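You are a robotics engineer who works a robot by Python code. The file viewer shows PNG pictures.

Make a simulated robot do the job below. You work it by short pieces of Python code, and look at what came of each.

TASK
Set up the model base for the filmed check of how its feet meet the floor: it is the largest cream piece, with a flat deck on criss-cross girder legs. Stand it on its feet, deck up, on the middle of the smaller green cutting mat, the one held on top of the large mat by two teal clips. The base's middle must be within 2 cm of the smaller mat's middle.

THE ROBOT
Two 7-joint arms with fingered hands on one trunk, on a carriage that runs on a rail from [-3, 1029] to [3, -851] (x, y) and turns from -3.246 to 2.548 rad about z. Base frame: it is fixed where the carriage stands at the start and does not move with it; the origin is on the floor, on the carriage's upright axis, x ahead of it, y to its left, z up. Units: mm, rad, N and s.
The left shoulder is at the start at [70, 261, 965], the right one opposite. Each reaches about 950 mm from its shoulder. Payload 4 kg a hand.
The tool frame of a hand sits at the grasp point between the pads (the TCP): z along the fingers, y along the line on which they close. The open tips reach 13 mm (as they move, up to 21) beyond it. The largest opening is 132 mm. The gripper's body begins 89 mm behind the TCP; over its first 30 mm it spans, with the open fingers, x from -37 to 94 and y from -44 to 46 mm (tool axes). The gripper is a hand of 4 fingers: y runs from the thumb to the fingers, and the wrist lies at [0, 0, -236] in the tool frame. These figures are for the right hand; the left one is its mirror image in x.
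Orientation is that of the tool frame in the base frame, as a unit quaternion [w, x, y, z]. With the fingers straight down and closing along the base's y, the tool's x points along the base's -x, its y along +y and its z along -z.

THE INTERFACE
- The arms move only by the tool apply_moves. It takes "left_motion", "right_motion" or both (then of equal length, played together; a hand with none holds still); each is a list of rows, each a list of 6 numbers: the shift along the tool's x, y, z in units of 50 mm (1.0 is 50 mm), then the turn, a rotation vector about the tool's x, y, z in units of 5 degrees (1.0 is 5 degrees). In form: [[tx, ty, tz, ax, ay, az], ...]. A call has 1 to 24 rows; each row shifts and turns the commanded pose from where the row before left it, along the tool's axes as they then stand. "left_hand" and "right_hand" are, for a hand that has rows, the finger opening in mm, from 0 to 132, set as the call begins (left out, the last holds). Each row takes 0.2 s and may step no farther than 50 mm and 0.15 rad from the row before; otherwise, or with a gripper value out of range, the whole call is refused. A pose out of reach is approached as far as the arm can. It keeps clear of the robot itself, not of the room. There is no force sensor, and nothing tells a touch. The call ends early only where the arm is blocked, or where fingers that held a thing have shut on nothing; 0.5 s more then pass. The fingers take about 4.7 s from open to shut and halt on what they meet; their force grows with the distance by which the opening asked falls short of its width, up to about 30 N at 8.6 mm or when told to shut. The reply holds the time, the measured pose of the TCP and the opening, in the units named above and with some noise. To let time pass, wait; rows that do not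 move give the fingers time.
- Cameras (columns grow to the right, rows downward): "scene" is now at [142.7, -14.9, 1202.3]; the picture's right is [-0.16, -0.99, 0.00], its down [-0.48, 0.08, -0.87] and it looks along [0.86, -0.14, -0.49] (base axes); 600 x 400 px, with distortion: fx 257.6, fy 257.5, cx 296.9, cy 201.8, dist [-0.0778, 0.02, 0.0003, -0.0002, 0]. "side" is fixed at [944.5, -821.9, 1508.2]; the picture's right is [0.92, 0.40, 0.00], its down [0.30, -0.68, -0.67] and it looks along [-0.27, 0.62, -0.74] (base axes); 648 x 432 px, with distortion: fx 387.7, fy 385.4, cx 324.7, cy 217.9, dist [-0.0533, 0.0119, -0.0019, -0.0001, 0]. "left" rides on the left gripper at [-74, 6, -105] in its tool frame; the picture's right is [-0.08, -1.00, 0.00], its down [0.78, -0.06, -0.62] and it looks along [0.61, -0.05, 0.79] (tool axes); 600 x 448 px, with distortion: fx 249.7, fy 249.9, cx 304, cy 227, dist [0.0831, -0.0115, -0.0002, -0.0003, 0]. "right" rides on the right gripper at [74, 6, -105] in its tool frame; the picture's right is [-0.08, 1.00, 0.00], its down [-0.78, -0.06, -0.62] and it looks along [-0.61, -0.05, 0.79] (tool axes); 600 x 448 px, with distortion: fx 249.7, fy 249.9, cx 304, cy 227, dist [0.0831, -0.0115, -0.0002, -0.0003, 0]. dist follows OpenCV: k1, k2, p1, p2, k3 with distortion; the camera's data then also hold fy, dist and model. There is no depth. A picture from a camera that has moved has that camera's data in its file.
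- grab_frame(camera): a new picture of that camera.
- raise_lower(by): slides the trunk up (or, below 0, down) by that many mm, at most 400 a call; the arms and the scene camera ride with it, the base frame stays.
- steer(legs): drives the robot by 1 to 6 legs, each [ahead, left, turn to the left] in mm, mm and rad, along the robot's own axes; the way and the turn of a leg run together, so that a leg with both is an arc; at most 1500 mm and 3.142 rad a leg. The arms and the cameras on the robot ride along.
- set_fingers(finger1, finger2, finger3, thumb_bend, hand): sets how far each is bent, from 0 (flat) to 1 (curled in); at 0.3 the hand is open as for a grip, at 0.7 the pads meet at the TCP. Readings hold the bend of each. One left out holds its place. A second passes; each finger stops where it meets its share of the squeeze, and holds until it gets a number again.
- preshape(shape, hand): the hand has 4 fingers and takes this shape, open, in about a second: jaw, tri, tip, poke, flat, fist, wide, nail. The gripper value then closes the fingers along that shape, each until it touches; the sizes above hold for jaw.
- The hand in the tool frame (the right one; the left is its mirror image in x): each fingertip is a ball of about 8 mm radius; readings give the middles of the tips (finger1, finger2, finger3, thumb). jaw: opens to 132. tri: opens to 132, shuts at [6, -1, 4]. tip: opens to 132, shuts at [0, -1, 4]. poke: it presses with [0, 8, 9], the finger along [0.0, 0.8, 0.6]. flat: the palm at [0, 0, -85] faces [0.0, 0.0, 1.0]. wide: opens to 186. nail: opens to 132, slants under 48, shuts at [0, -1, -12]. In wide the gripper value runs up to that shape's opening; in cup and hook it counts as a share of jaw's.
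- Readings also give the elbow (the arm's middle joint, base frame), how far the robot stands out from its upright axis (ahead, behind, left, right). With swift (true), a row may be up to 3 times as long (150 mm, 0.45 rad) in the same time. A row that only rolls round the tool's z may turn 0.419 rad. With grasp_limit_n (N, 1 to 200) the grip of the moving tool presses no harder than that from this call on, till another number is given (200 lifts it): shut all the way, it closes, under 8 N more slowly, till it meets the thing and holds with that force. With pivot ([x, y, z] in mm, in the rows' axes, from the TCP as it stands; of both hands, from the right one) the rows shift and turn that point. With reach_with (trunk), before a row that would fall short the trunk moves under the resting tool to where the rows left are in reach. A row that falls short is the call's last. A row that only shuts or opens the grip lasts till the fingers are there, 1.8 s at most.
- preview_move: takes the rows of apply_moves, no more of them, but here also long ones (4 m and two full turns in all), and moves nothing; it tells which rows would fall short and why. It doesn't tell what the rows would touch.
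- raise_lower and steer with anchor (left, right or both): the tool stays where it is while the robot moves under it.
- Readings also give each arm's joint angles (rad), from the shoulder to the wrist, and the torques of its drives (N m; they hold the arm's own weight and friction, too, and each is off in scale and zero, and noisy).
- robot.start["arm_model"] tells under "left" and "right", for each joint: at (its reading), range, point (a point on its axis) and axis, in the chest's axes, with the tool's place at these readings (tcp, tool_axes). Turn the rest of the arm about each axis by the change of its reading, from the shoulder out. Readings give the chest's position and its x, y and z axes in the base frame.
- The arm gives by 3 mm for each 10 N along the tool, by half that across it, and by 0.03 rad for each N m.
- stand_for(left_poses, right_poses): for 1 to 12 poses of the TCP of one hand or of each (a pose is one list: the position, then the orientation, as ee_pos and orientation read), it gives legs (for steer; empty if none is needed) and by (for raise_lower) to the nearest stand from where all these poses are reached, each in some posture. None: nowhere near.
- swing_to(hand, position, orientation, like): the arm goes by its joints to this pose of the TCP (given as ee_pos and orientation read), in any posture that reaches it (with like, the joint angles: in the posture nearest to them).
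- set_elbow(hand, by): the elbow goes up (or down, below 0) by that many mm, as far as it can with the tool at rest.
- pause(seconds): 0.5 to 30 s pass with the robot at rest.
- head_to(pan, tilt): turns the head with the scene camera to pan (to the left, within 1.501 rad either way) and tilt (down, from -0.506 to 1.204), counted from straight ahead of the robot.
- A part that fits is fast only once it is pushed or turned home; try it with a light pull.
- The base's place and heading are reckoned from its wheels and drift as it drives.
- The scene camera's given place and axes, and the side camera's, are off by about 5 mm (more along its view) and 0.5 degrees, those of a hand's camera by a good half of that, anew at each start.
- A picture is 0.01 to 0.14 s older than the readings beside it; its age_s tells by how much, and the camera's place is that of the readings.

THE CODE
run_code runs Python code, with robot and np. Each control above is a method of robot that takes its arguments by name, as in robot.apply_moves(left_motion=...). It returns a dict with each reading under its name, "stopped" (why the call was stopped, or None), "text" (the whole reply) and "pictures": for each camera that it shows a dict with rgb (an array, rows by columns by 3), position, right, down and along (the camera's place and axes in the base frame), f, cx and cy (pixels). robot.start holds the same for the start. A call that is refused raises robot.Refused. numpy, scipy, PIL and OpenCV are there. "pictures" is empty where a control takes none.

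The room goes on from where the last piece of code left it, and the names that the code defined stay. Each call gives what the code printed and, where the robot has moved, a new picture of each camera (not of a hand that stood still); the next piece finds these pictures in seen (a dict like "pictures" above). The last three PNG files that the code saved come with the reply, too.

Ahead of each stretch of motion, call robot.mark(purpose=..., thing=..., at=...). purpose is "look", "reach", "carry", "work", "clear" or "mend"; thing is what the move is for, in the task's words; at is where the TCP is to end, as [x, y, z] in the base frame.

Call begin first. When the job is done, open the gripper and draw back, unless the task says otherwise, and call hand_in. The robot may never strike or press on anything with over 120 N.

Request:
begin()

```text
The code runs in /workdir/runs/start0.
time: 0.0
left_ee_pos: [557.8, 24.0, 1065.2]
left_orientation: [0.0, 0.0, 1.0, 0.0]
left_opening: 131.5
left_shape: jaw
left_bend: [0.3, 0.3, 0.3, 0.3]
left_fingertips: [[-23.3, 73.2, 4.6], [-0.3, 73.8, 5.4], [22.5, 73.8, 4.7], [-0.3, -76.3, 4.0]]
left_joint angles: [2.086, 0.108, -1.466, 0.876, -1.251, 2.011, -0.705]
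left_joint torques: [19.36, 2.18, 4.9, -2.15, 0.73, 0.21, 0.37]
left_elbow: [393.9, 269.6, 1151.4]
right_ee_pos: [447.2, -334.0, 1084.2]
right_orientation: [-0.001, 0.0, 1.0, 0.001]
right_opening: 132.0
right_shape: jaw
right_bend: [0.3, 0.3, 0.3, 0.3]
right_fingertips: [[23.2, 73.0, 5.5], [0.0, 74.5, 4.9], [-23.4, 74.4, 4.8], [0.7, -74.7, 4.2]]
right_joint angles: [-0.127, 2.56, 0.302, 1.55, -0.593, 1.63, 1.81]
right_joint torques: [12.09, 8.39, 5.65, -7.09, 1.07, 0.05, 0.04]
right_elbow: [140.2, -457.5, 1271.2]
trunk travel left (down, up): [-442.0, 498.0]
robot x, y, heading: [-0.0, -1.1, 0.006]
stands out: [662.0, 219.0, 1239.0, 1062.0]
chest position: [-0.5, -0.1, 965.0]
chest axes: [[1.0, 0.0, 0.0], [0.0, 1.0, 0.0], [0.0, 0.0, 1.0]]
head pan, tilt: [-0.161, 0.508]
at 0 s; pictures: scene, right, left, side
```

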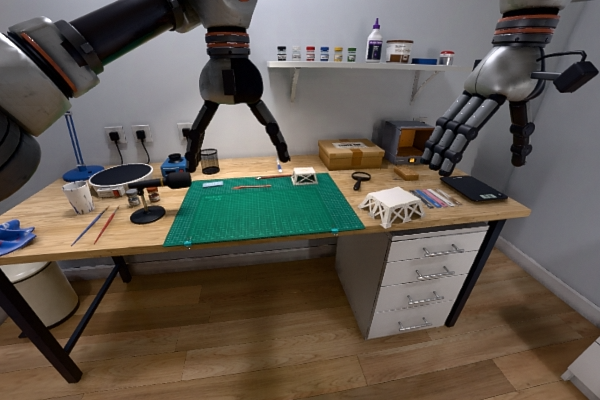

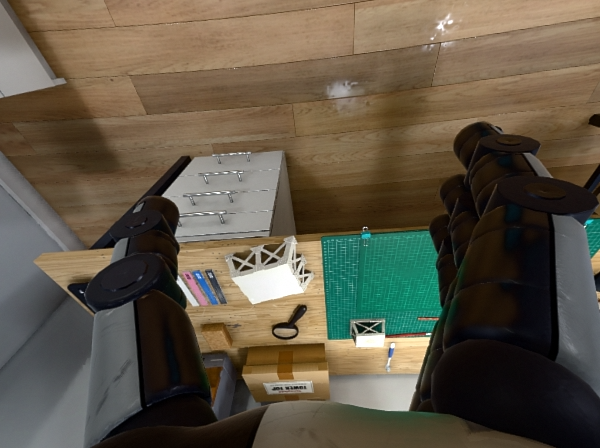

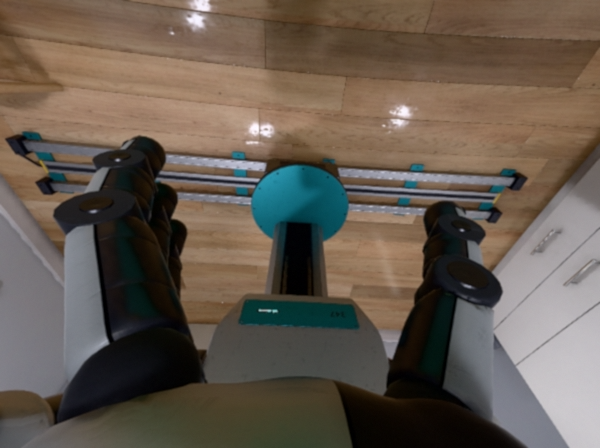

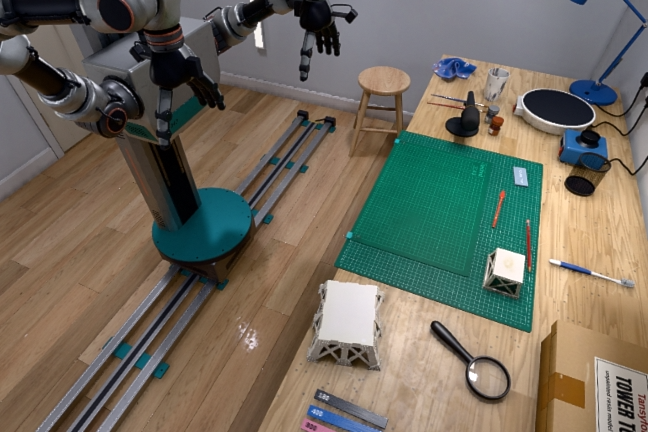

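```python
import numpy as np, cv2
from PIL import Image
S=robot.start
print(S.keys())
P=S['pictures']
for k,v in P.items():
    print(k,{a:(b if a!='rgb' else b.shape) for a,b in v.items()})
def crop(p,box,s,name):
    im=Image.fromarray(p['rgb']).crop(box)
    im=im.resize((im.width*s,im.height*s),Image.BICUBIC); im.save(name)
crop(P['side'],(290,260,410,390),8,'a.png')
crop(P['scene'],(340,170,440,240),10,'b.png')
crop(P['right'],(210,220,330,320),8,'c.png')
print(S['arm_model'])
```

```text
dict_keys(['stopped', 'text', 'time', 'left_ee_pos', 'left_orientation', 'left_opening', 'left_shape', 'left_bend', 'left_fingertips', 'left_joint angles', 'left_joint torques', 'left_elbow', 'right_ee_pos', 'right_orientation', 'right_opening', 'right_shape', 'right_bend', 'right_fingertips', 'right_joint angles', 'right_joint torques', 'right_elbow', 'trunk travel left (down, up)', 'robot x, y, heading', 'stands out', 'chest position', 'chest axes', 'head pan, tilt', 'pictures', 'arm_model'])
scene {'position': array([ 142.7,  -14.9, 1202.3]), 'right': array([-0.159 , -0.9873,  0.    ]), 'down': array([-0.4804,  0.0774, -0.8737]), 'along': array([ 0.8625, -0.1389, -0.4865]), 'f': 257.6, 'cx': 296.9, 'cy': 201.8, 'fy': 257.5, 'dist': array([-0.0778,  0.02  ,  0.0003, -0.0002,  0.    ]), 'model': 'radial', 'age_s': 0.038, 'rgb': (400, 600, 3)}
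right {'position': array([ 373.6, -329.7, 1191.3]), 'right': array([7.75e-02, 9.97e-01, 9.00e-04]), 'down': array([ 0.7846, -0.0616,  0.617 ]), 'along': array([ 0.6151, -0.0471, -0.787 ]), 'f': 249.7, 'cx': 304.0, 'cy': 227.0, 'fy': 249.9, 'dist': array([ 0.0831, -0.0115, -0.0002, -0.0003,  0.    ]), 'model': 'radial', 'age_s': 0.045, 'rgb': (448, 600, 3)}
left {'position': array([ 633.4,   27.8, 1170.5]), 'right': array([ 7.880e-02, -9.969e-01, -3.000e-04]), 'down': array([-0.7846, -0.0621,  0.6168]), 'along': array([-0.6149, -0.0484, -0.7871]), 'f': 249.7, 'cx': 304.0, 'cy': 227.0, 'fy': 249.9, 'dist': array([ 0.0831, -0.0115, -0.0002, -0.0003,  0.    ]), 'model': 'radial', 'age_s': 0.043, 'rgb': (448, 600, 3)}
side {'position': array([ 944.5, -821.9, 1508.2]), 'right': array([0.9166, 0.3999, 0.    ]), 'down': array([ 0.2956, -0.6776, -0.6734]), 'along': array([-0.2693,  0.6172, -0.7393]), 'f': 387.7, 'cx': 324.7, 'cy': 217.9, 'fy': 385.4, 'dist': array([-0.0533,  0.0119, -0.0019, -0.0001,  0.    ]), 'model': 'radial', 'age_s': 0.026, 'rgb': (432, 648, 3)}
{'left': {'at': [2.08637, 0.10908, -1.46538, 0.87581, -1.2521, 2.00992, -0.70441], 'range': [[-1.15192, 2.96706], [-0.40143, 2.56563], [-2.56563, 2.56563], [0.03491, 2.51327], [-2.86234, 2.86234], [-2.00713, 2.00713], [-3.00197, 3.00197]], 'point': [[70.0, 187.9, 0.0], [70.0, 261.0, 0.0], [166.7, 273.2, 54.8], [393.6, 270.6, 187.1], [475.5, 220.1, 241.0], [557.9, 23.3, 336.5], [557.9, 23.3, 281.5]], 'axis': [[0.0, -1.0, 0.0], [-0.493, 0.0, 0.87], [-0.8649, -0.1088, -0.4901], [0.5002, -0.1046, -0.8596], [-0.5864, 0.6895, -0.4251], [0.7618, 0.6478, 0.0], [0.0001, 0.0, 1.0]], 'slides': [False, False, False, False, False, False, False], 'tcp': [557.9, 23.3, 100.1], 'tool_axes': [[-1.0, -0.0002, 0.0001], [-0.0002, 1.0, 0.0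], [-0.0001, 0.0, -1.0]]}, 'right': {'at': [-0.12689, 2.56005, 0.30229, 1.54898, -0.59254, 1.62979, 1.81008], 'range': [[-1.15192, 2.96706], [-0.40143, 2.56563], [-2.56563, 2.56563], [0.03491, 2.51327], [-2.86234, 2.86234], [-2.00713, 2.00713], [-3.00197, 3.00197]], 'point': [[70.0, -187.9, 0.0], [70.0, -261.0, 0.0], [81.8, -322.5, 92.6], [139.7, -457.9, 310.1], [244.9, -450.3, 342.3], [447.4, -334.2, 355.7], [447.5, -334.2, 300.7]], 'axis': [[0.0, -1.0, 0.0], [-0.992, 0.0, 0.1266], [0.1057, -0.5494, 0.8289], [-0.2289, 0.7977, 0.5579], [0.9698, 0.2367, 0.0594], [-0.2371, 0.9715, 0.0005], [0.0003, 0.0006, -1.0]], 'slides': [False, False, False, False, False, False, False], 'tcp': [447.5, -334.1, 119.4], 'tool_axes': [[-1.0, -0.0001, -0.0003], [-0.0001, 1.0, 0.0006], [0.0003, 0.0006, -1.0]]}}
at 0 s; pictures: a.png, b.png, c.png
```

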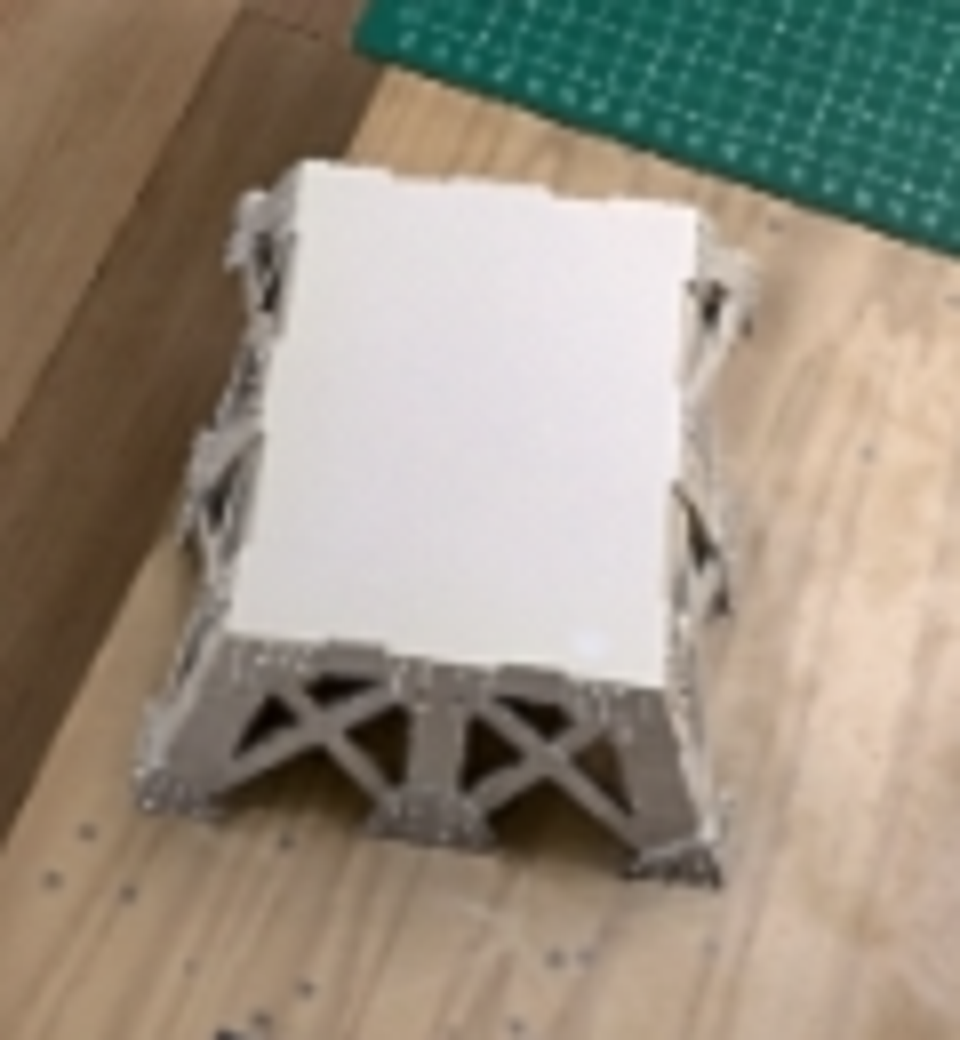

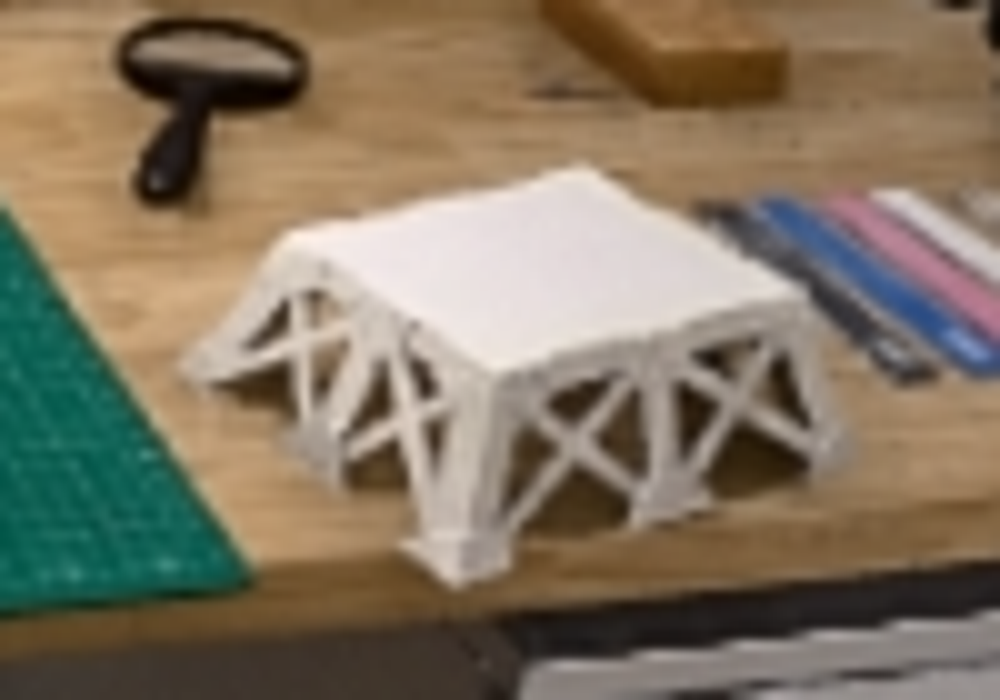

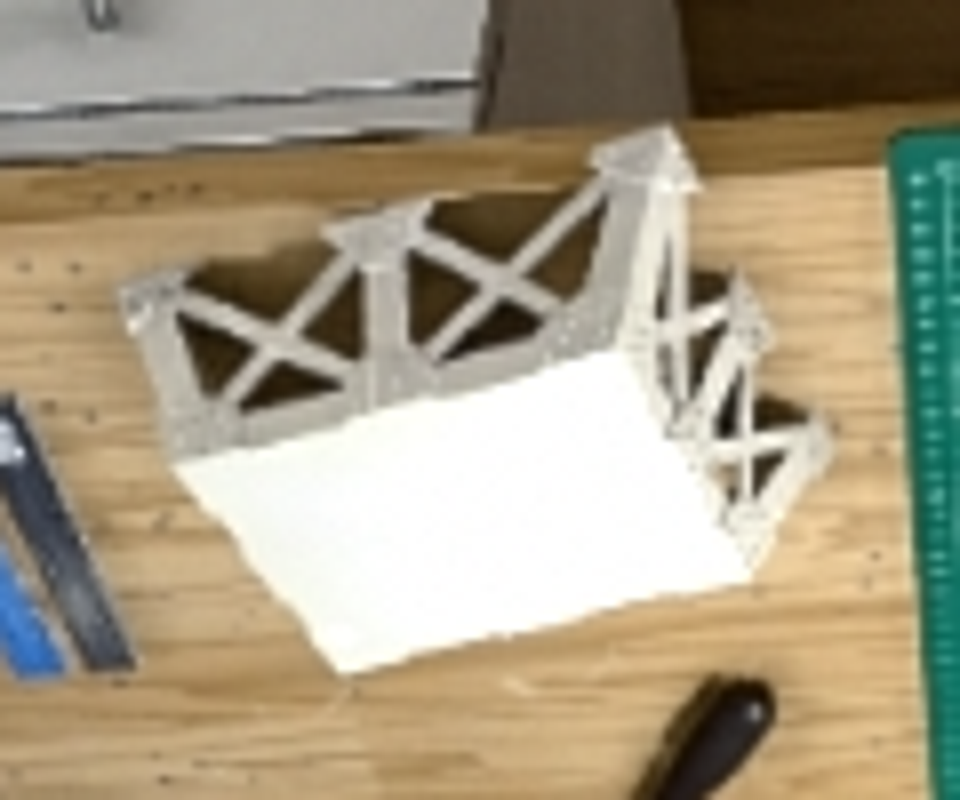

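```python
def ray(p,uv):
    K=np.array([[p['f'],0,p['cx']],[0,p.get('fy',p['f']),p['cy']],[0,0,1]])
    x,y=cv2.undistortPointsIter(np.array([[uv]],float),K,np.array(p['dist'],float),None,None,(3,100,1e-9))[0,0]
    d=x*np.array(p['right'])+y*np.array(p['down'])+np.array(p['along'])
    return np.array(p['position'],float),d/np.linalg.norm(d)
def proj(p,X):
    X=np.atleast_2d(X)-p['position']
    c=np.stack([X@p['right'],X@p['down'],X@p['along']],1)
    K=np.array([[p['f'],0,p['cx']],[0,p.get('fy',p['f']),p['cy']],[0,0,1]])
    return cv2.projectPoints(c.astype(float),np.zeros(3),np.zeros(3),K,np.array(p['dist'],float))[0][:,0]
def tri(obs):
    A=np.zeros((3,3));b=np.zeros(3);R=[]
    for p,uv in obs:
        o,d=ray(p,uv);M=np.eye(3)-np.outer(d,d);A+=M;b+=M@o;R.append((o,M))
    X=np.linalg.solve(A,b)
    return X.round(1),[round(float(np.linalg.norm(M@(X-o))),1) for o,M in R]
def onz(p,uv,z):
    o,d=ray(p,uv);return o+d*(z-o[2])/d[2]
def un(box,s,uv): return (box[0]+(uv[0]+.5)/s-.5,box[1]+(uv[1]+.5)/s-.5)
sd=lambda u,v:(P['side'],un((290,260),8,(u,v)))
sc=lambda u,v:(P['scene'],un((340,170),10,(u,v)))
rt=lambda u,v:(P['right'],un((210,220),8,(u,v)))
pts={'NL':[sd(302,160),sc(497,375),rt(618,349)],
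'FL':[sd(699,209),sc(290,236),rt(752,578)],
'FR':[sd(664,686),sc(585,166),rt(342,675)],
'NR':[sd(228,630),sc(808,290),rt(173,465)],
'footNL':[sc(455,587),rt(668,124)],
'footNR':[sd(135,808),sc(850,465),rt(118,288)],
'footFL':[sc(180,375),rt(835,435)]}
for k,o in pts.items(): print(k,tri(o))
crop(P['side'],(325,120,555,340),5,'a.png')
crop(P['scene'],(155,160,375,255),6,'b.png')
crop(P['right'],(310,215,450,355),7,'c.png')
```

```text
NL (array([ 766.2, -399.8,  809.2]), [0.4, 3.1, 3.2])
FL (array([ 867.3, -372.6,  808.9]), [1.2, 5.2, 4.4])
FR (array([ 902.9, -502.6,  809.2]), [0.8, 4.2, 3.5])
NR (array([ 802.9, -530.3,  808.6]), [0.6, 3.1, 2.6])
footNL (array([ 736.9, -383.6,  751.5]), [1.7, 1.7])
footNR (array([ 789.9, -556.9,  746.8]), [0.9, 3.0, 3.4])
footFL (array([ 866.4, -342.8,  756.5]), [1.9, 1.9])
at 0 s; pictures: a.png, b.png, c.png
```

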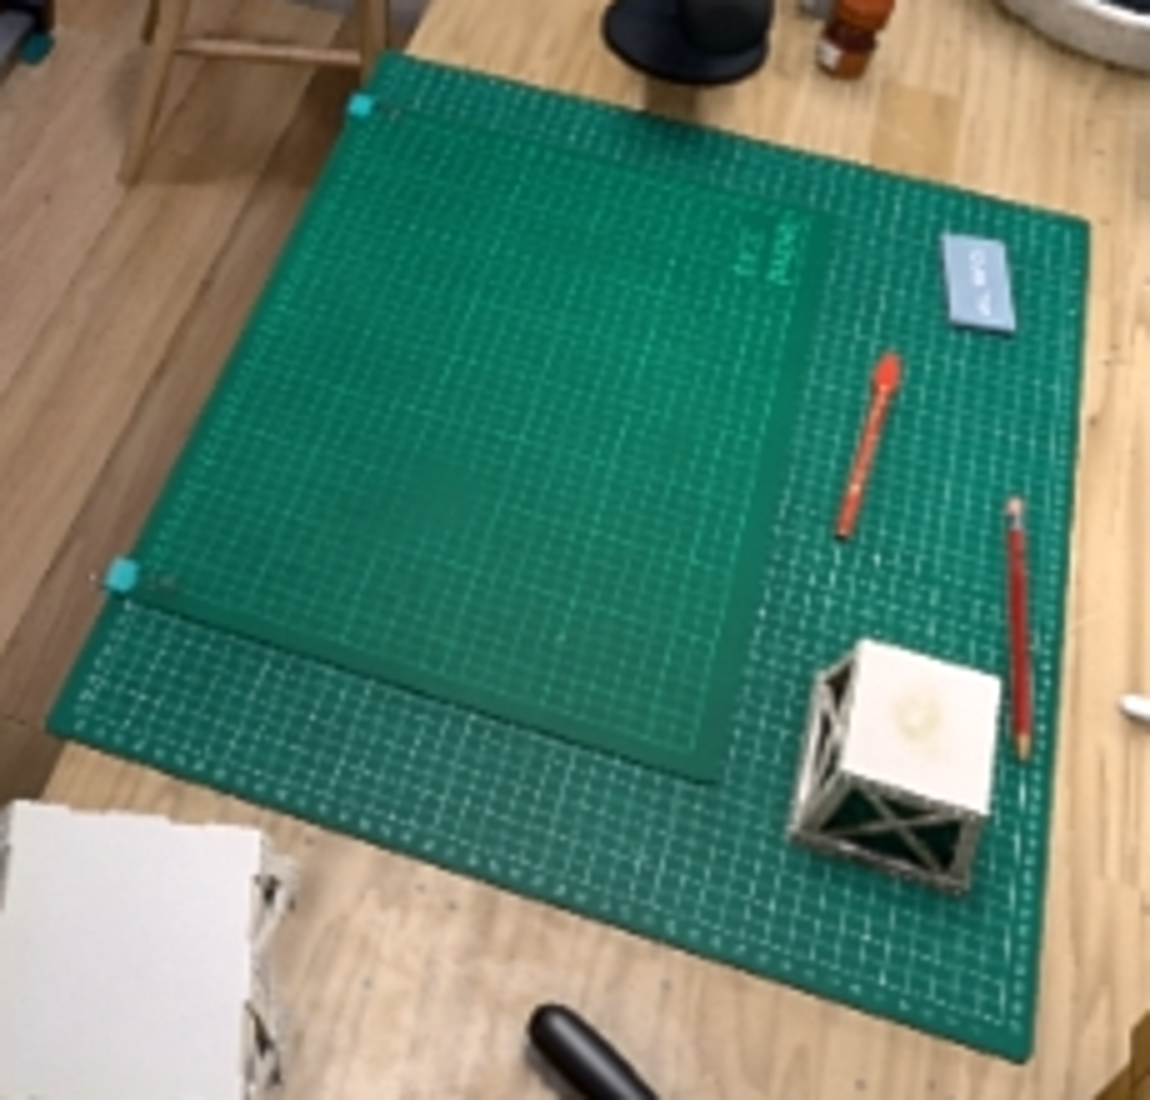

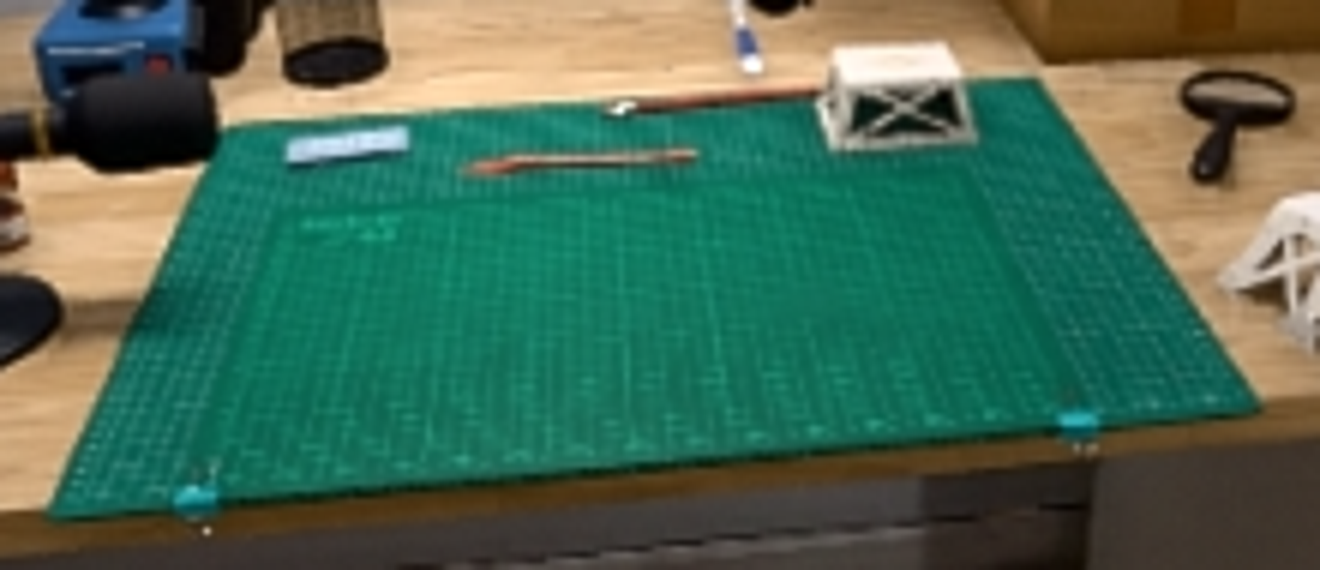

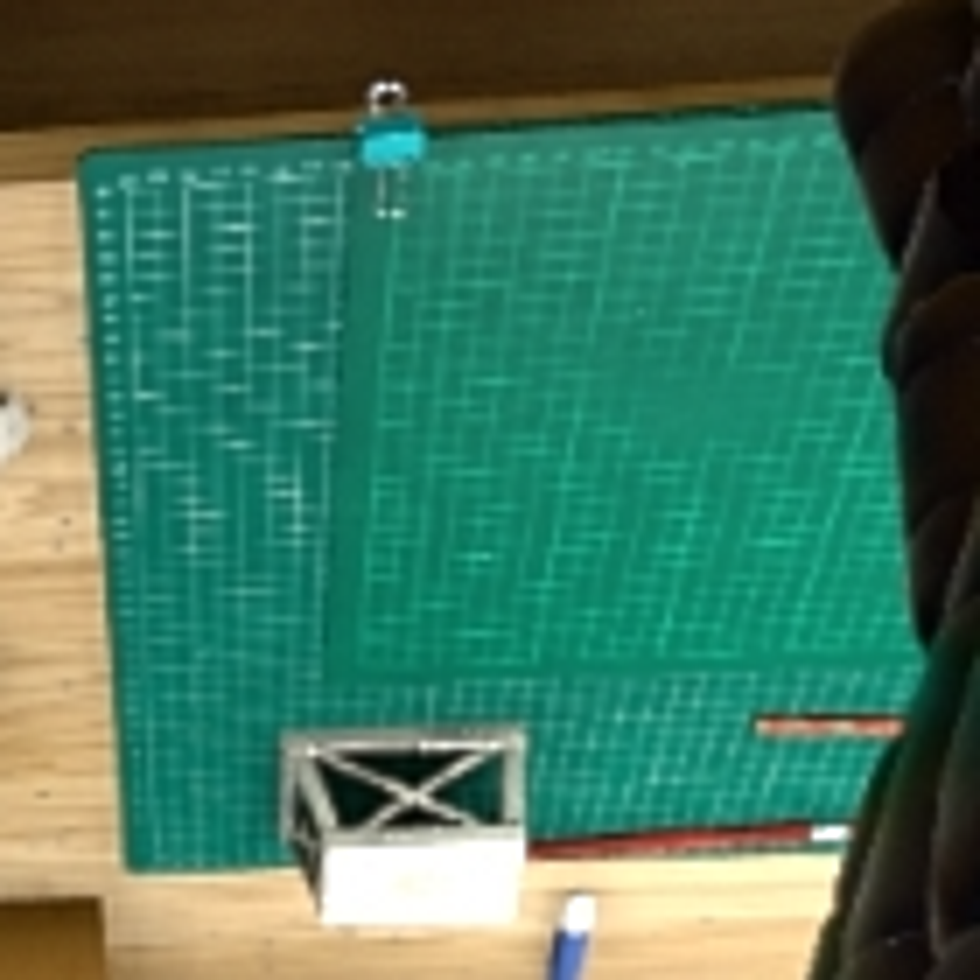

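```python
sd2=lambda u,v:(P['side'],un((325,120),5,(u,v)))
sc2=lambda u,v:(P['scene'],un((155,160),6,(u,v)))
rt2=lambda u,v:(P['right'],un((310,215),7,(u,v)))
pts2={'bigNR':[sd2(45,728),sc2(1265,407),rt2(77,155)],
'bigFR':[sd2(1032,1062),sc2(1040,77),rt2(126,873)],
'bigNL':[sd2(383,50),sc2(46,516)],
'bigFL':[sd2(1091,220),sc2(225,127)],
'smFR':[sd2(720,782),sc2(968,167),rt2(328,681)],
'smFL':[sd2(843,212),sc2(275,208)],
'clipR':[sd2(122,573),sc2(1079,420),rt2(391,146)],
'clipL':[sd2(361,104),sc2(197,496)],
'midNL':[sd2(864,641),sc2(838,78),rt2(525,842)],
'midFR':[sd2(988,813),sc2(945,41),rt2(322,923)],
'knife':[sd2(842,538),sc2(698,155),rt2(756,726)]}
for k,o in pts2.items(): print(k,tri(o),[onz(p,uv,754).round(0)[:2] for p,uv in o])
def avg(cam,n=8):
    fr=[robot.grab_frame(camera=cam)['pictures'][cam] for i in range(n)]
    p=dict(fr[0]);p['rgb']=np.mean([f['rgb'] for f in fr],0).round().astype(np.uint8)
    for k in ('position','right','down','along'): p[k]=np.mean([f[k] for f in fr],0)
    return p
def top(p,z,x0,x1,y0,y1,s,name,marks=(),g=50):
    xs=np.arange(x1,x0,-1/s);ys=np.arange(y1,y0,-1/s)
    X,Y=np.meshgrid(xs,ys,indexing='ij')
    Q=np.stack([X,Y,np.full_like(X,z)],-1)-p['position']
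    a=Q@p['right']/(Q@p['along']);b=Q@p['down']/(Q@p['along'])
    k1,k2,p1,p2,k3=p['dist'];r=a*a+b*b;f=1+k1*r+k2*r*r
    u=(a*f+2*p1*a*b+p2*(r+2*a*a))*p['f']+p['cx'];v=(b*f+p1*(r+2*b*b)+2*p2*a*b)*p['fy']+p['cy']
    im=cv2.remap(p['rgb'],u.astype(np.float32),v.astype(np.float32),cv2.INTER_CUBIC)
    for x in np.arange(np.ceil(x0/g)*g,x1,g):
        r_=int((x1-x)*s);cv2.line(im,(0,r_),(12,r_),(255,255,0),1);cv2.putText(im,str(int(x)),(14,r_+4),0,.4,(255,255,0))
    for y in np.arange(np.ceil(y0/g)*g,y1,g):
        c=int((y1-y)*s);cv2.line(im,(c,0),(c,12),(255,255,0),1);cv2.putText(im,str(int(y)),(c-12,24),0,.4,(255,255,0))
    for m in marks: cv2.drawMarker(im,(int(round((y1-m[1])*s)),int(round((x1-m[0])*s))),(255,0,0),cv2.MARKER_CROSS,12,1)
    Image.fromarray(im).save(name)
top(P['side'],755,700,1250,-350,330,2,'a.png')
top(P['scene'],755,700,1250,-350,330,2,'b.png')
crop(P['scene'],(0,0,600,400),3,'c.png')
```

```text
bigNR (array([ 748.4, -322.4,  752.2]), [1.2, 2.6, 2.3]) [array([ 750., -324.]), array([ 746., -324.]), array([ 747., -320.])]
bigFR (array([1195.9, -320.1,  753.3]), [3.0, 8.0, 6.2]) [array([1199., -319.]), array([1184., -324.]), array([1198., -314.])]
bigNL (array([744.9, 266.4, 759.4]), [2.0, 2.0]) [array([744., 278.]), array([749., 268.])]
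bigFL (array([1190.9,  270.4,  757.8]), [4.2, 4.2]) [array([1194.,  283.]), array([1191.,  268.])]
smFR (array([1047.7, -230.3,  754.3]), [3.9, 7.6, 5.4]) [array([1051., -227.]), array([1042., -236.]), array([1048., -225.])]
smFL (array([1048.1,  211.7,  760.8]), [3.9, 3.9]) [array([1050.,  228.]), array([1055.,  211.])]
clipR (array([ 747.8, -222.2,  757.2]), [1.8, 3.6, 2.9]) [array([ 749., -219.]), array([ 750., -227.]), array([ 751., -218.])]
clipL (array([748.7, 198.9, 761.2]), [2.8, 2.8]) [array([747., 213.]), array([755., 200.])]
midNL (array([1093.1, -154.8,  801. ]), [2.4, 2.5, 4.2]) [array([1103., -114.]), array([1206., -174.]), array([1181., -129.])]
midFR (array([1152.9, -237. ,  802.3]), [2.6, 6.4, 5.6]) [array([1170., -196.]), array([1268., -269.]), array([1250., -219.])]
knife (array([1080. ,  -53.7,  760.1]), [3.0, 6.9, 7.5]) [array([1084.,  -48.]), array([1089.,  -61.]), array([1090.,  -42.])]
at 0 s; pictures: a.png, b.png, c.png
```

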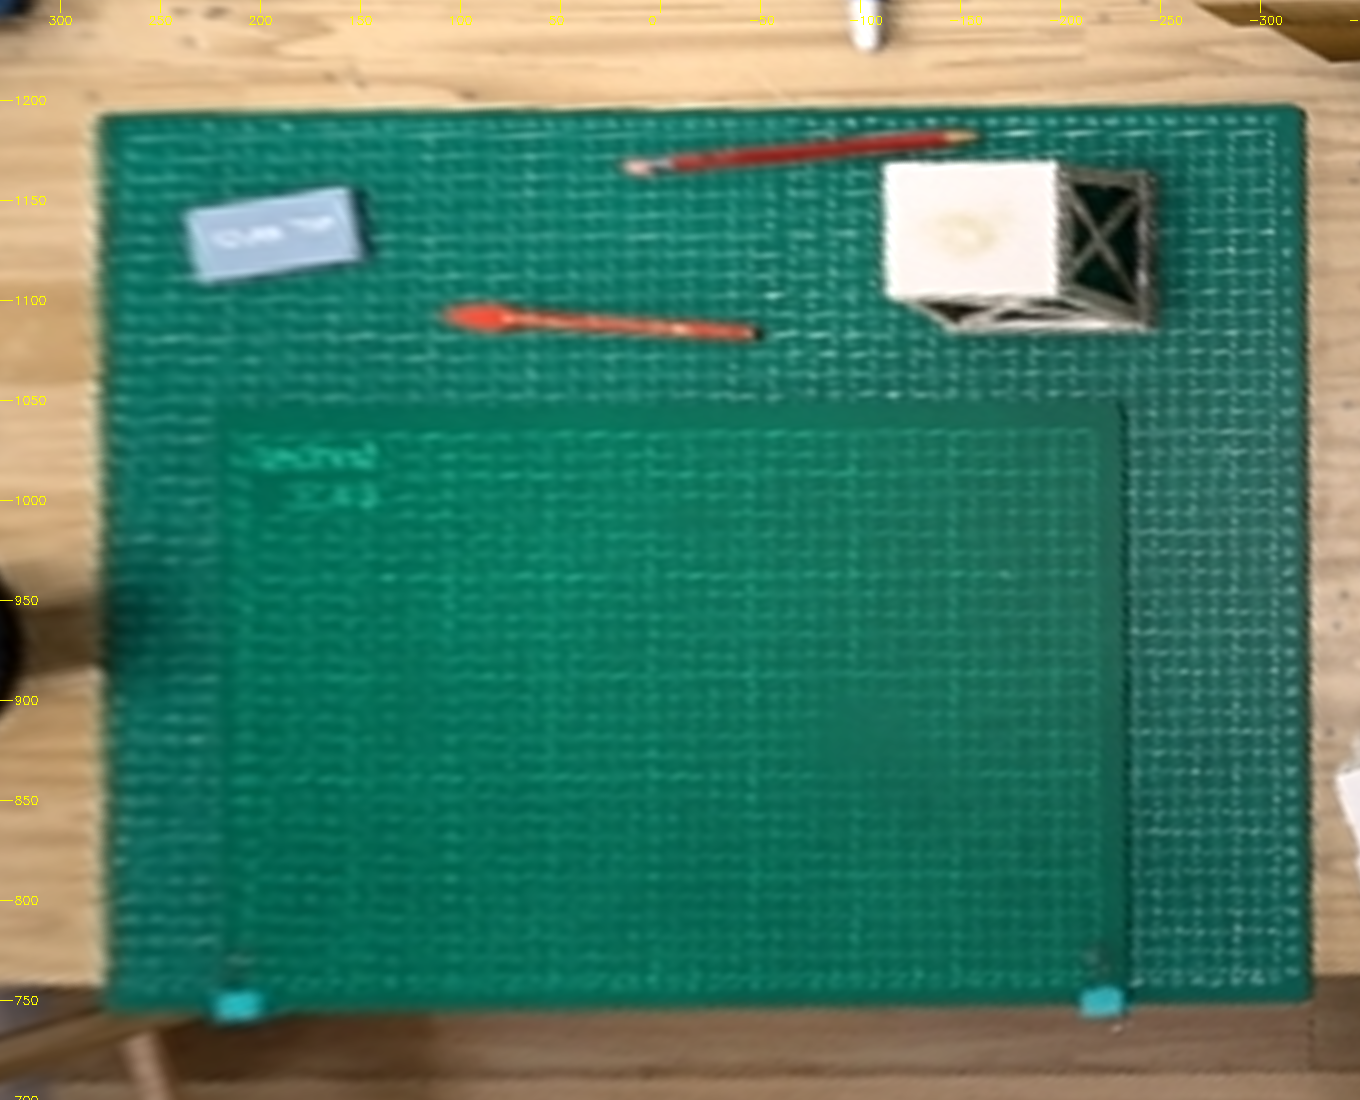

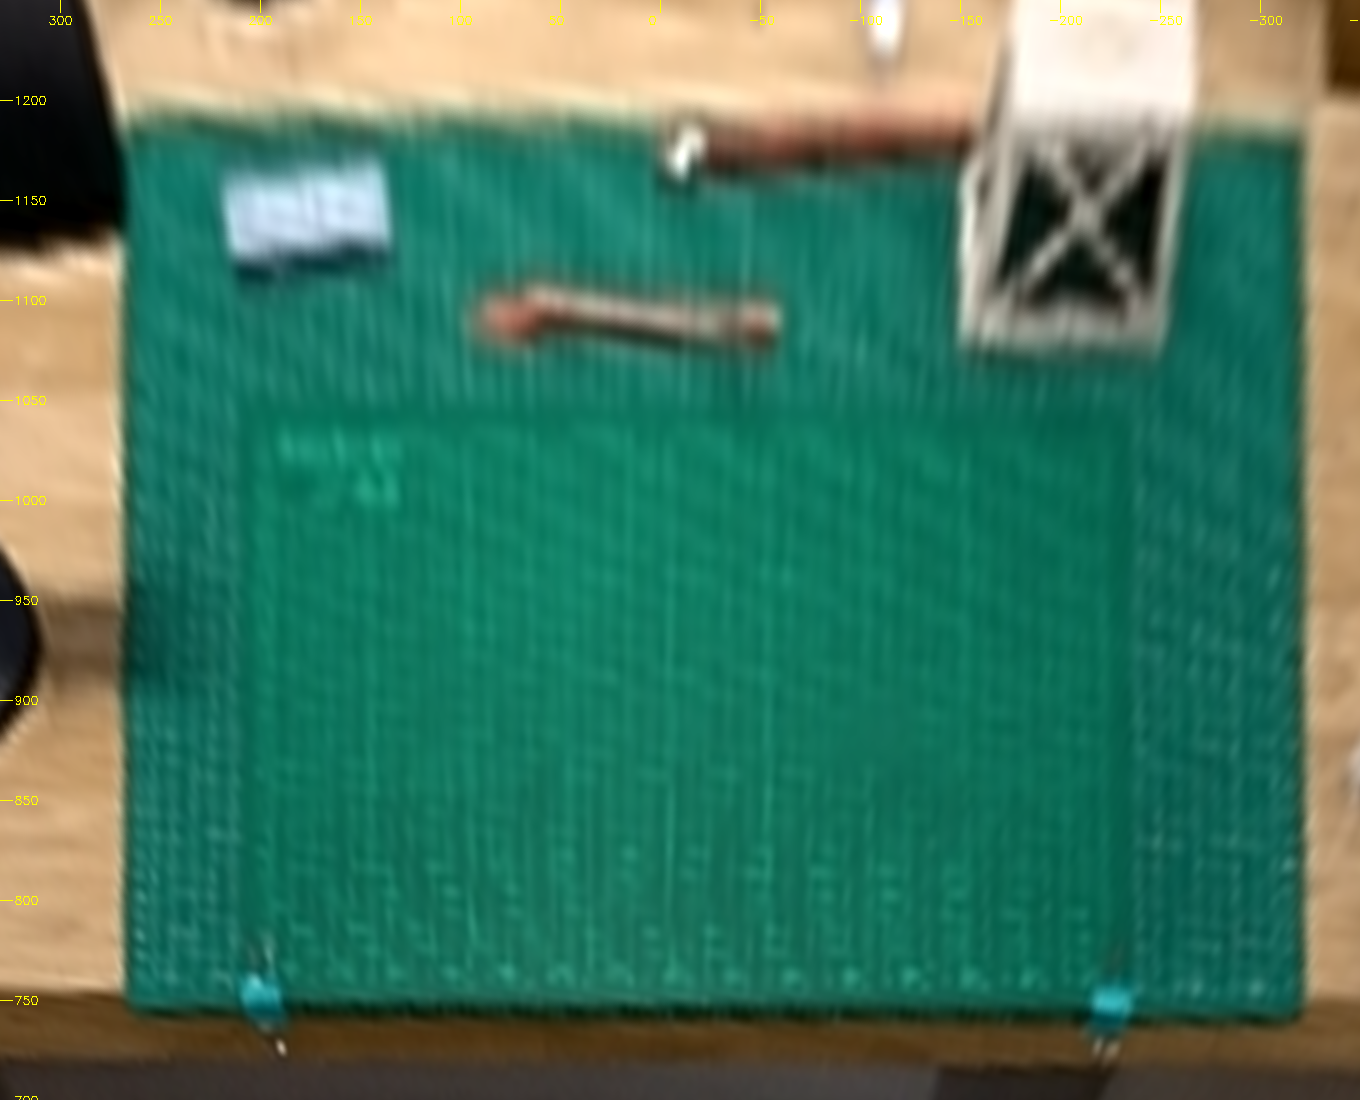

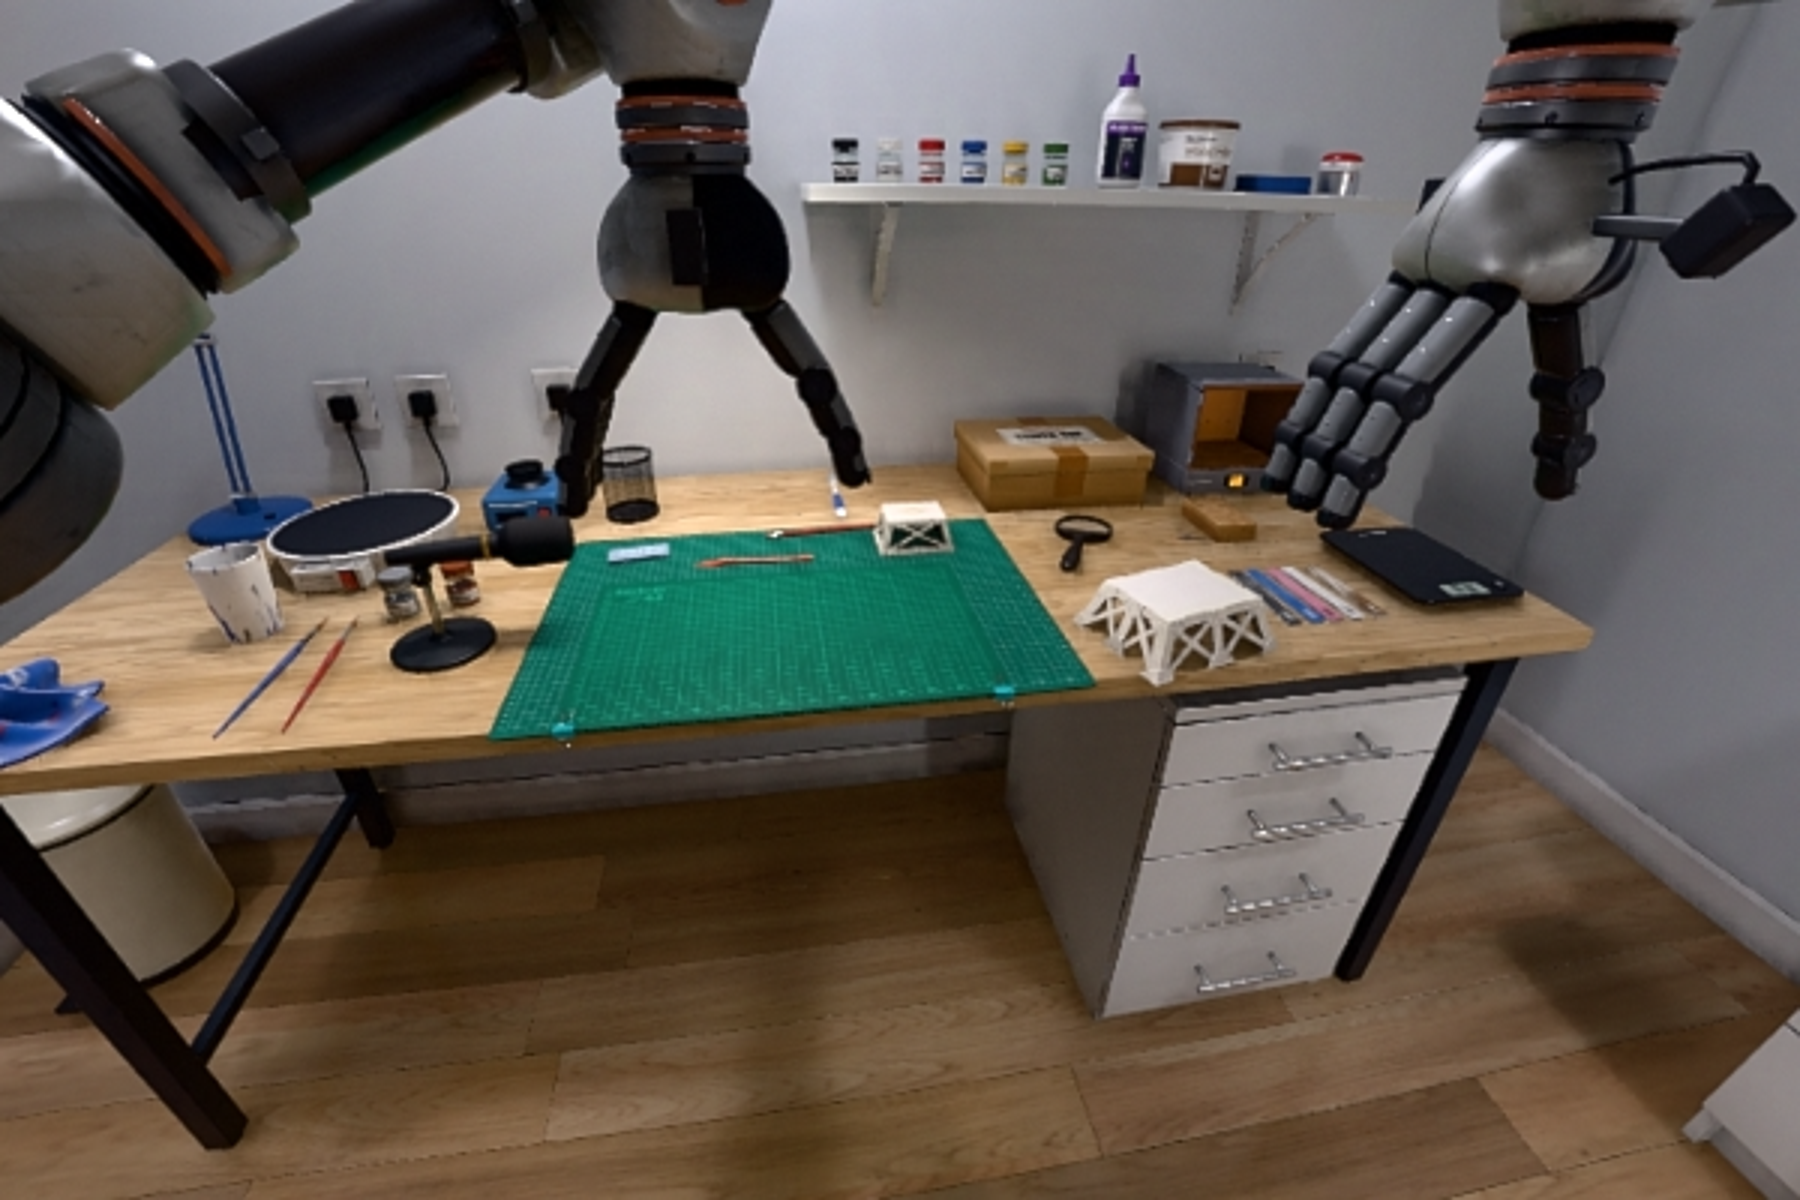

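```python
from scipy.spatial.transform import Rotation as Rot, Slerp
def Rdown(yaw):  # fingers down, turned by yaw (deg) about base z from the start orientation
    return Rot.from_euler('z',yaw,degrees=True)*Rot.from_matrix(np.diag([-1.,1,-1]))
def q(R):
    x=R.as_quat();return [float(x[3]),float(x[0]),float(x[1]),float(x[2])]
def fq(w): return Rot.from_quat([w[1],w[2],w[3],w[0]])
poses=[[835,-451,790]+q(Rdown(105.3)),[835,-451,890]+q(Rdown(105.3)),[898,-7,795]+q(Rdown(90)),[898,-7,890]+q(Rdown(90))]
r=robot.stand_for(right_poses=poses);print(r['text'])
AM=S['arm_model']['right']
def fk(j):
    R=np.array(AM['tool_axes']).T;p=np.array(AM['tcp'],float);pts=[np.array(a,float) for a in AM['point']]
    for i in range(6,-1,-1):
        a=np.array(AM['axis'][i]);M=Rot.from_rotvec(a/np.linalg.norm(a)*(j[i]-AM['at'][i])).as_matrix();o=np.array(AM['point'][i])
        p=o+M@(p-o);R=M@R
        for k in range(i+1,7): pts[k]=o+M@(pts[k]-o)
    return p,R,pts
for e in (0.035,0.3,0.5,0.7,0.9):
    j=list(AM['at']);j[3]=e;_,_,pp=fk(j);print(e,np.linalg.norm(pp[5]-pp[1]))
for th,dy in ((.8,0),(.9,0),(.9,-80),(1.0,-100),(1.1,-130),(1.2,-160)):
    sh=np.array([70*np.cos(th)+261*np.sin(th),70*np.sin(th)-261*np.cos(th)+dy,965])
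    print(th,dy,[round(np.linalg.norm(np.array(p[:3])+[0,0,236]-sh)) for p in poses])
# middle post of near side, top and bottom; feet
print(tri([sc(655,372),rt(385,365)]),tri([sc(668,485),rt(383,255)]),tri([sc(672,518),rt(378,213)]))
print('X',tri([sc(578,440),rt(505,285)]),tri([sc(745,395),rt(278,347)]))
top(P['side'],809,730,950,-600,-320,4,'a.png',marks=[(834.8,-451.3)])
top(P['right'],809,730,950,-600,-320,4,'b.png',marks=[(834.8,-451.3)])
```

```text
legs: [[0.4, -147.0, 0.0], [0.0, 0.0, 1.047]]
by: 100.0
0.035 706.2454346480619
0.3 701.6958524917349
0.5 690.1845468910022
0.7 671.8496740305975
0.9 646.8805765351821
0.8 0 [682, 698, 677, 693]
0.9 0 [683, 699, 661, 677]
0.9 -80 [646, 663, 678, 694]
1.0 -100 [640, 657, 667, 683]
1.1 -130 [632, 649, 662, 678]
1.2 -160 [627, 644, 659, 675]
(array([ 784.4, -468.4,  793.1]), [2.2, 2.2]) (array([ 772.2, -472.7,  758.7]), [3.7, 3.7]) (array([ 766. , -473.8,  748.6]), [2.4, 2.4])
X (array([ 764.2, -432. ,  783.9]), [2.6, 2.6]) (array([ 783.5, -501.6,  782.9]), [3.4, 3.4])
at 0 s; pictures: scene, side, a.png, b.png
```

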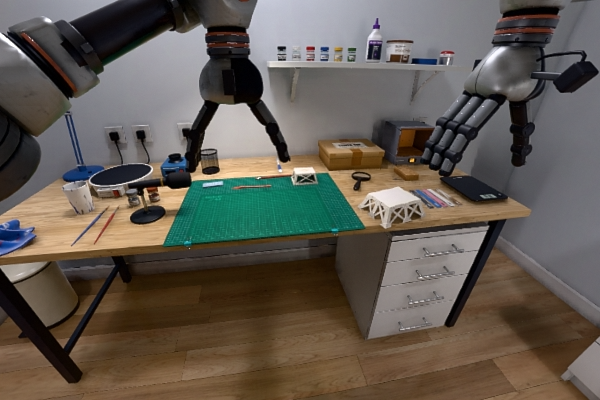

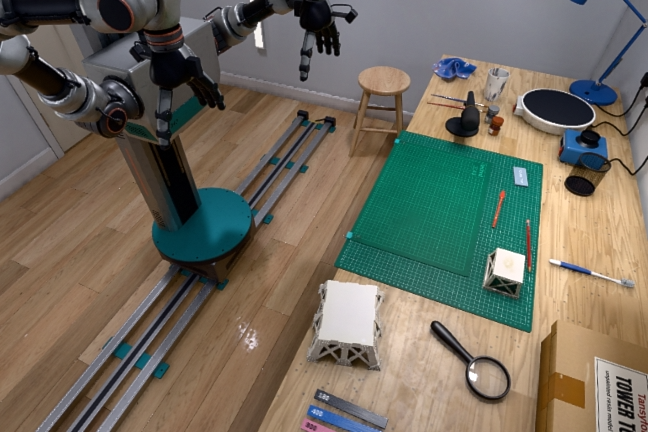

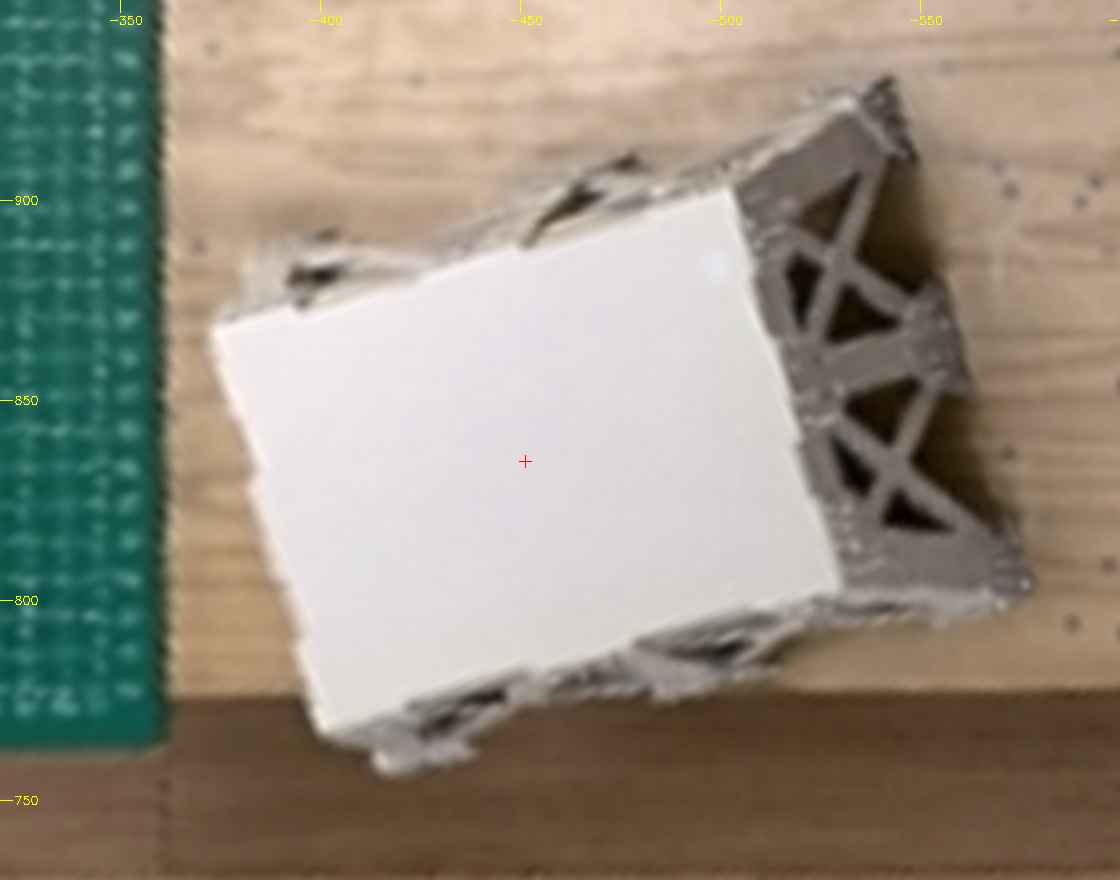

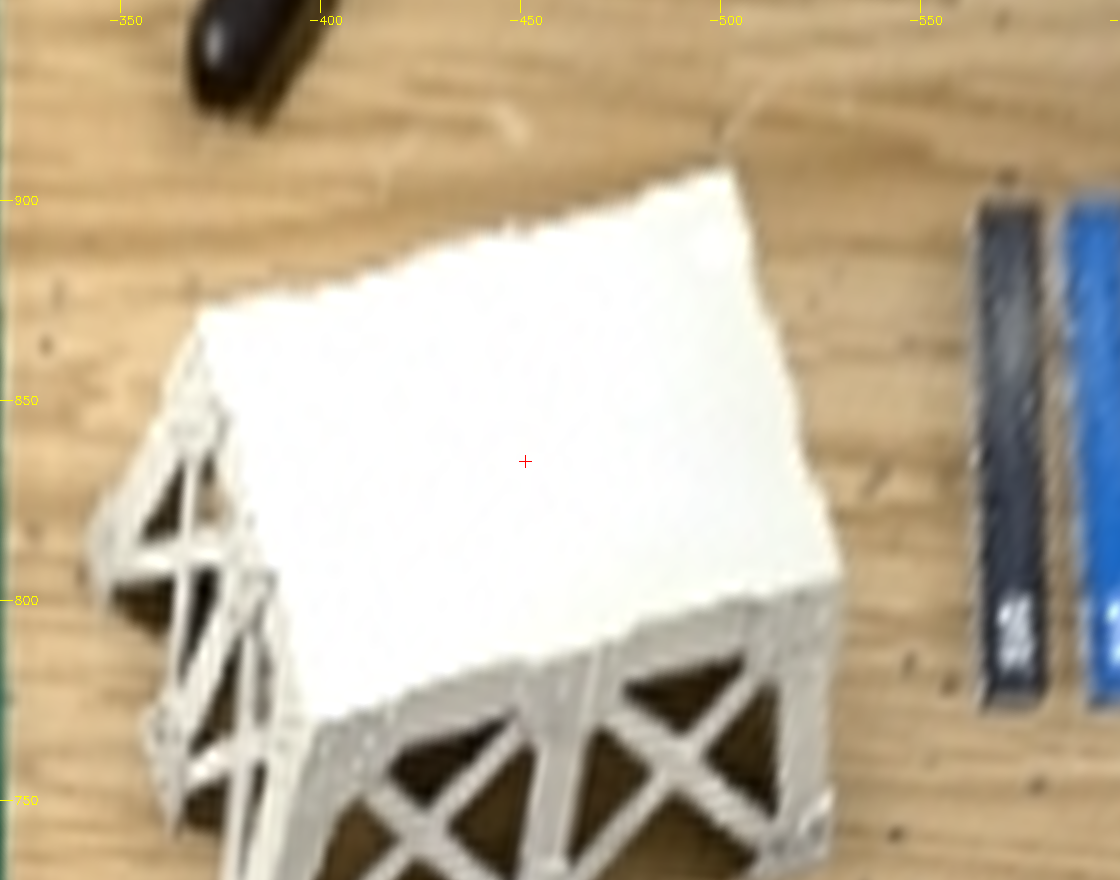

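```python
robot.mark(purpose="reach",thing="model base",at=[835,-451,792])
r=robot.steer(legs=[[0.4,-140,0],[0,0,1.08]]);print(r['text'])
def pose(r): return np.array(r['right_ee_pos'],float),fq(r['right_orientation'])
def rows_of(p,R,path):
    out=[]
    for p2,R2 in path:
        p2=np.array(p2,float)
        out.append([float(a) for a in np.r_[R.inv().apply(p2-p)/50,np.degrees((R.inv()*R2).as_rotvec())/5]]);p,R=p2,R2
    return out
def curve(ctrl,R0,R1,n,ease=.6):
    from math import comb
    C=np.array(ctrl,float);m=len(C)-1;t=np.linspace(0,1,400)
    B=sum(comb(m,i)*((1-t)**(m-i)*t**i)[:,None]*C[i] for i in range(m+1))
    L=np.r_[0,np.cumsum(np.linalg.norm(np.diff(B,axis=0),axis=1))];L/=L[-1]
    u=np.arange(1,n+1)/n;u=(1-ease)*u+ease*(3*u*u-2*u**3)
    sl=Slerp([0,1],Rot.concatenate([R0,R1]))
    return [(np.array([np.interp(a,L,B[:,k]) for k in range(3)]),sl(min(a,1))) for a in u]
p0,R0=pose(r)
path=[([835,-451,880],Rdown(105.2)),([835,-451,790],Rdown(105.2)),([835,-451,850],Rdown(105.2)),([898,-7,850],Rdown(90)),([898,-7,795],Rdown(90)),([890,-7,890],Rdown(90))]
print(robot.preview_move(right_motion=rows_of(p0,R0,path))['text'])
```

```text
time: 4.2
left_ee_pos: [241.8, 363.7, 1065.8]
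left_orientation: [0.0, -0.517, 0.856, 0.0]
left_opening: 131.5
left_shape: jaw
left_bend: [0.3, 0.3, 0.3, 0.3]
left_fingertips: [[-23.3, 73.2, 4.6], [-0.3, 73.8, 5.4], [22.5, 73.8, 4.7], [-0.3, -76.3, 4.0]]
left_joint angles: [2.086, 0.108, -1.466, 0.876, -1.251, 2.011, -0.705]
left_joint torques: [19.53, 2.02, 4.83, -3.02, 0.78, 0.38, 0.41]
left_elbow: [-54.7, 334.3, 1153.0]
right_ee_pos: [504.5, 98.2, 1083.2]
right_orientation: [0.0, -0.516, 0.857, 0.001]
right_opening: 132.0
right_shape: jaw
right_bend: [0.3, 0.3, 0.3, 0.3]
right_fingertips: [[23.2, 73.0, 5.5], [0.0, 74.5, 4.9], [-23.4, 74.4, 4.8], [0.7, -74.7, 4.2]]
right_joint angles: [-0.127, 2.56, 0.302, 1.548, -0.593, 1.63, 1.81]
right_joint torques: [12.46, 8.21, 5.83, -6.81, 1.13, -0.02, 0.04]
right_elbow: [470.6, -229.1, 1275.3]
trunk travel left (down, up): [-442.0, 498.0]
robot x, y, heading: [-1.5, -138.6, 1.088]
stands out: [1275.0, 870.0, 755.0, 540.0]
chest position: [1.6, -140.3, 965.0]
chest axes: [[0.4668, 0.8844, 0.0001], [-0.8844, 0.4668, 0.0005], [0.0004, -0.0003, 1.0]]
head pan, tilt: [-0.161, 0.508]
every row is in reach
right fingertips at the last pose, as now bent (base frame): [[817.0, -29.0, 887.0], [817.0, -6.0, 887.0], [817.0, 17.0, 887.0], [966.0, -6.0, 888.0]]
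at 4 s; pictures: scene, right, left, side
```

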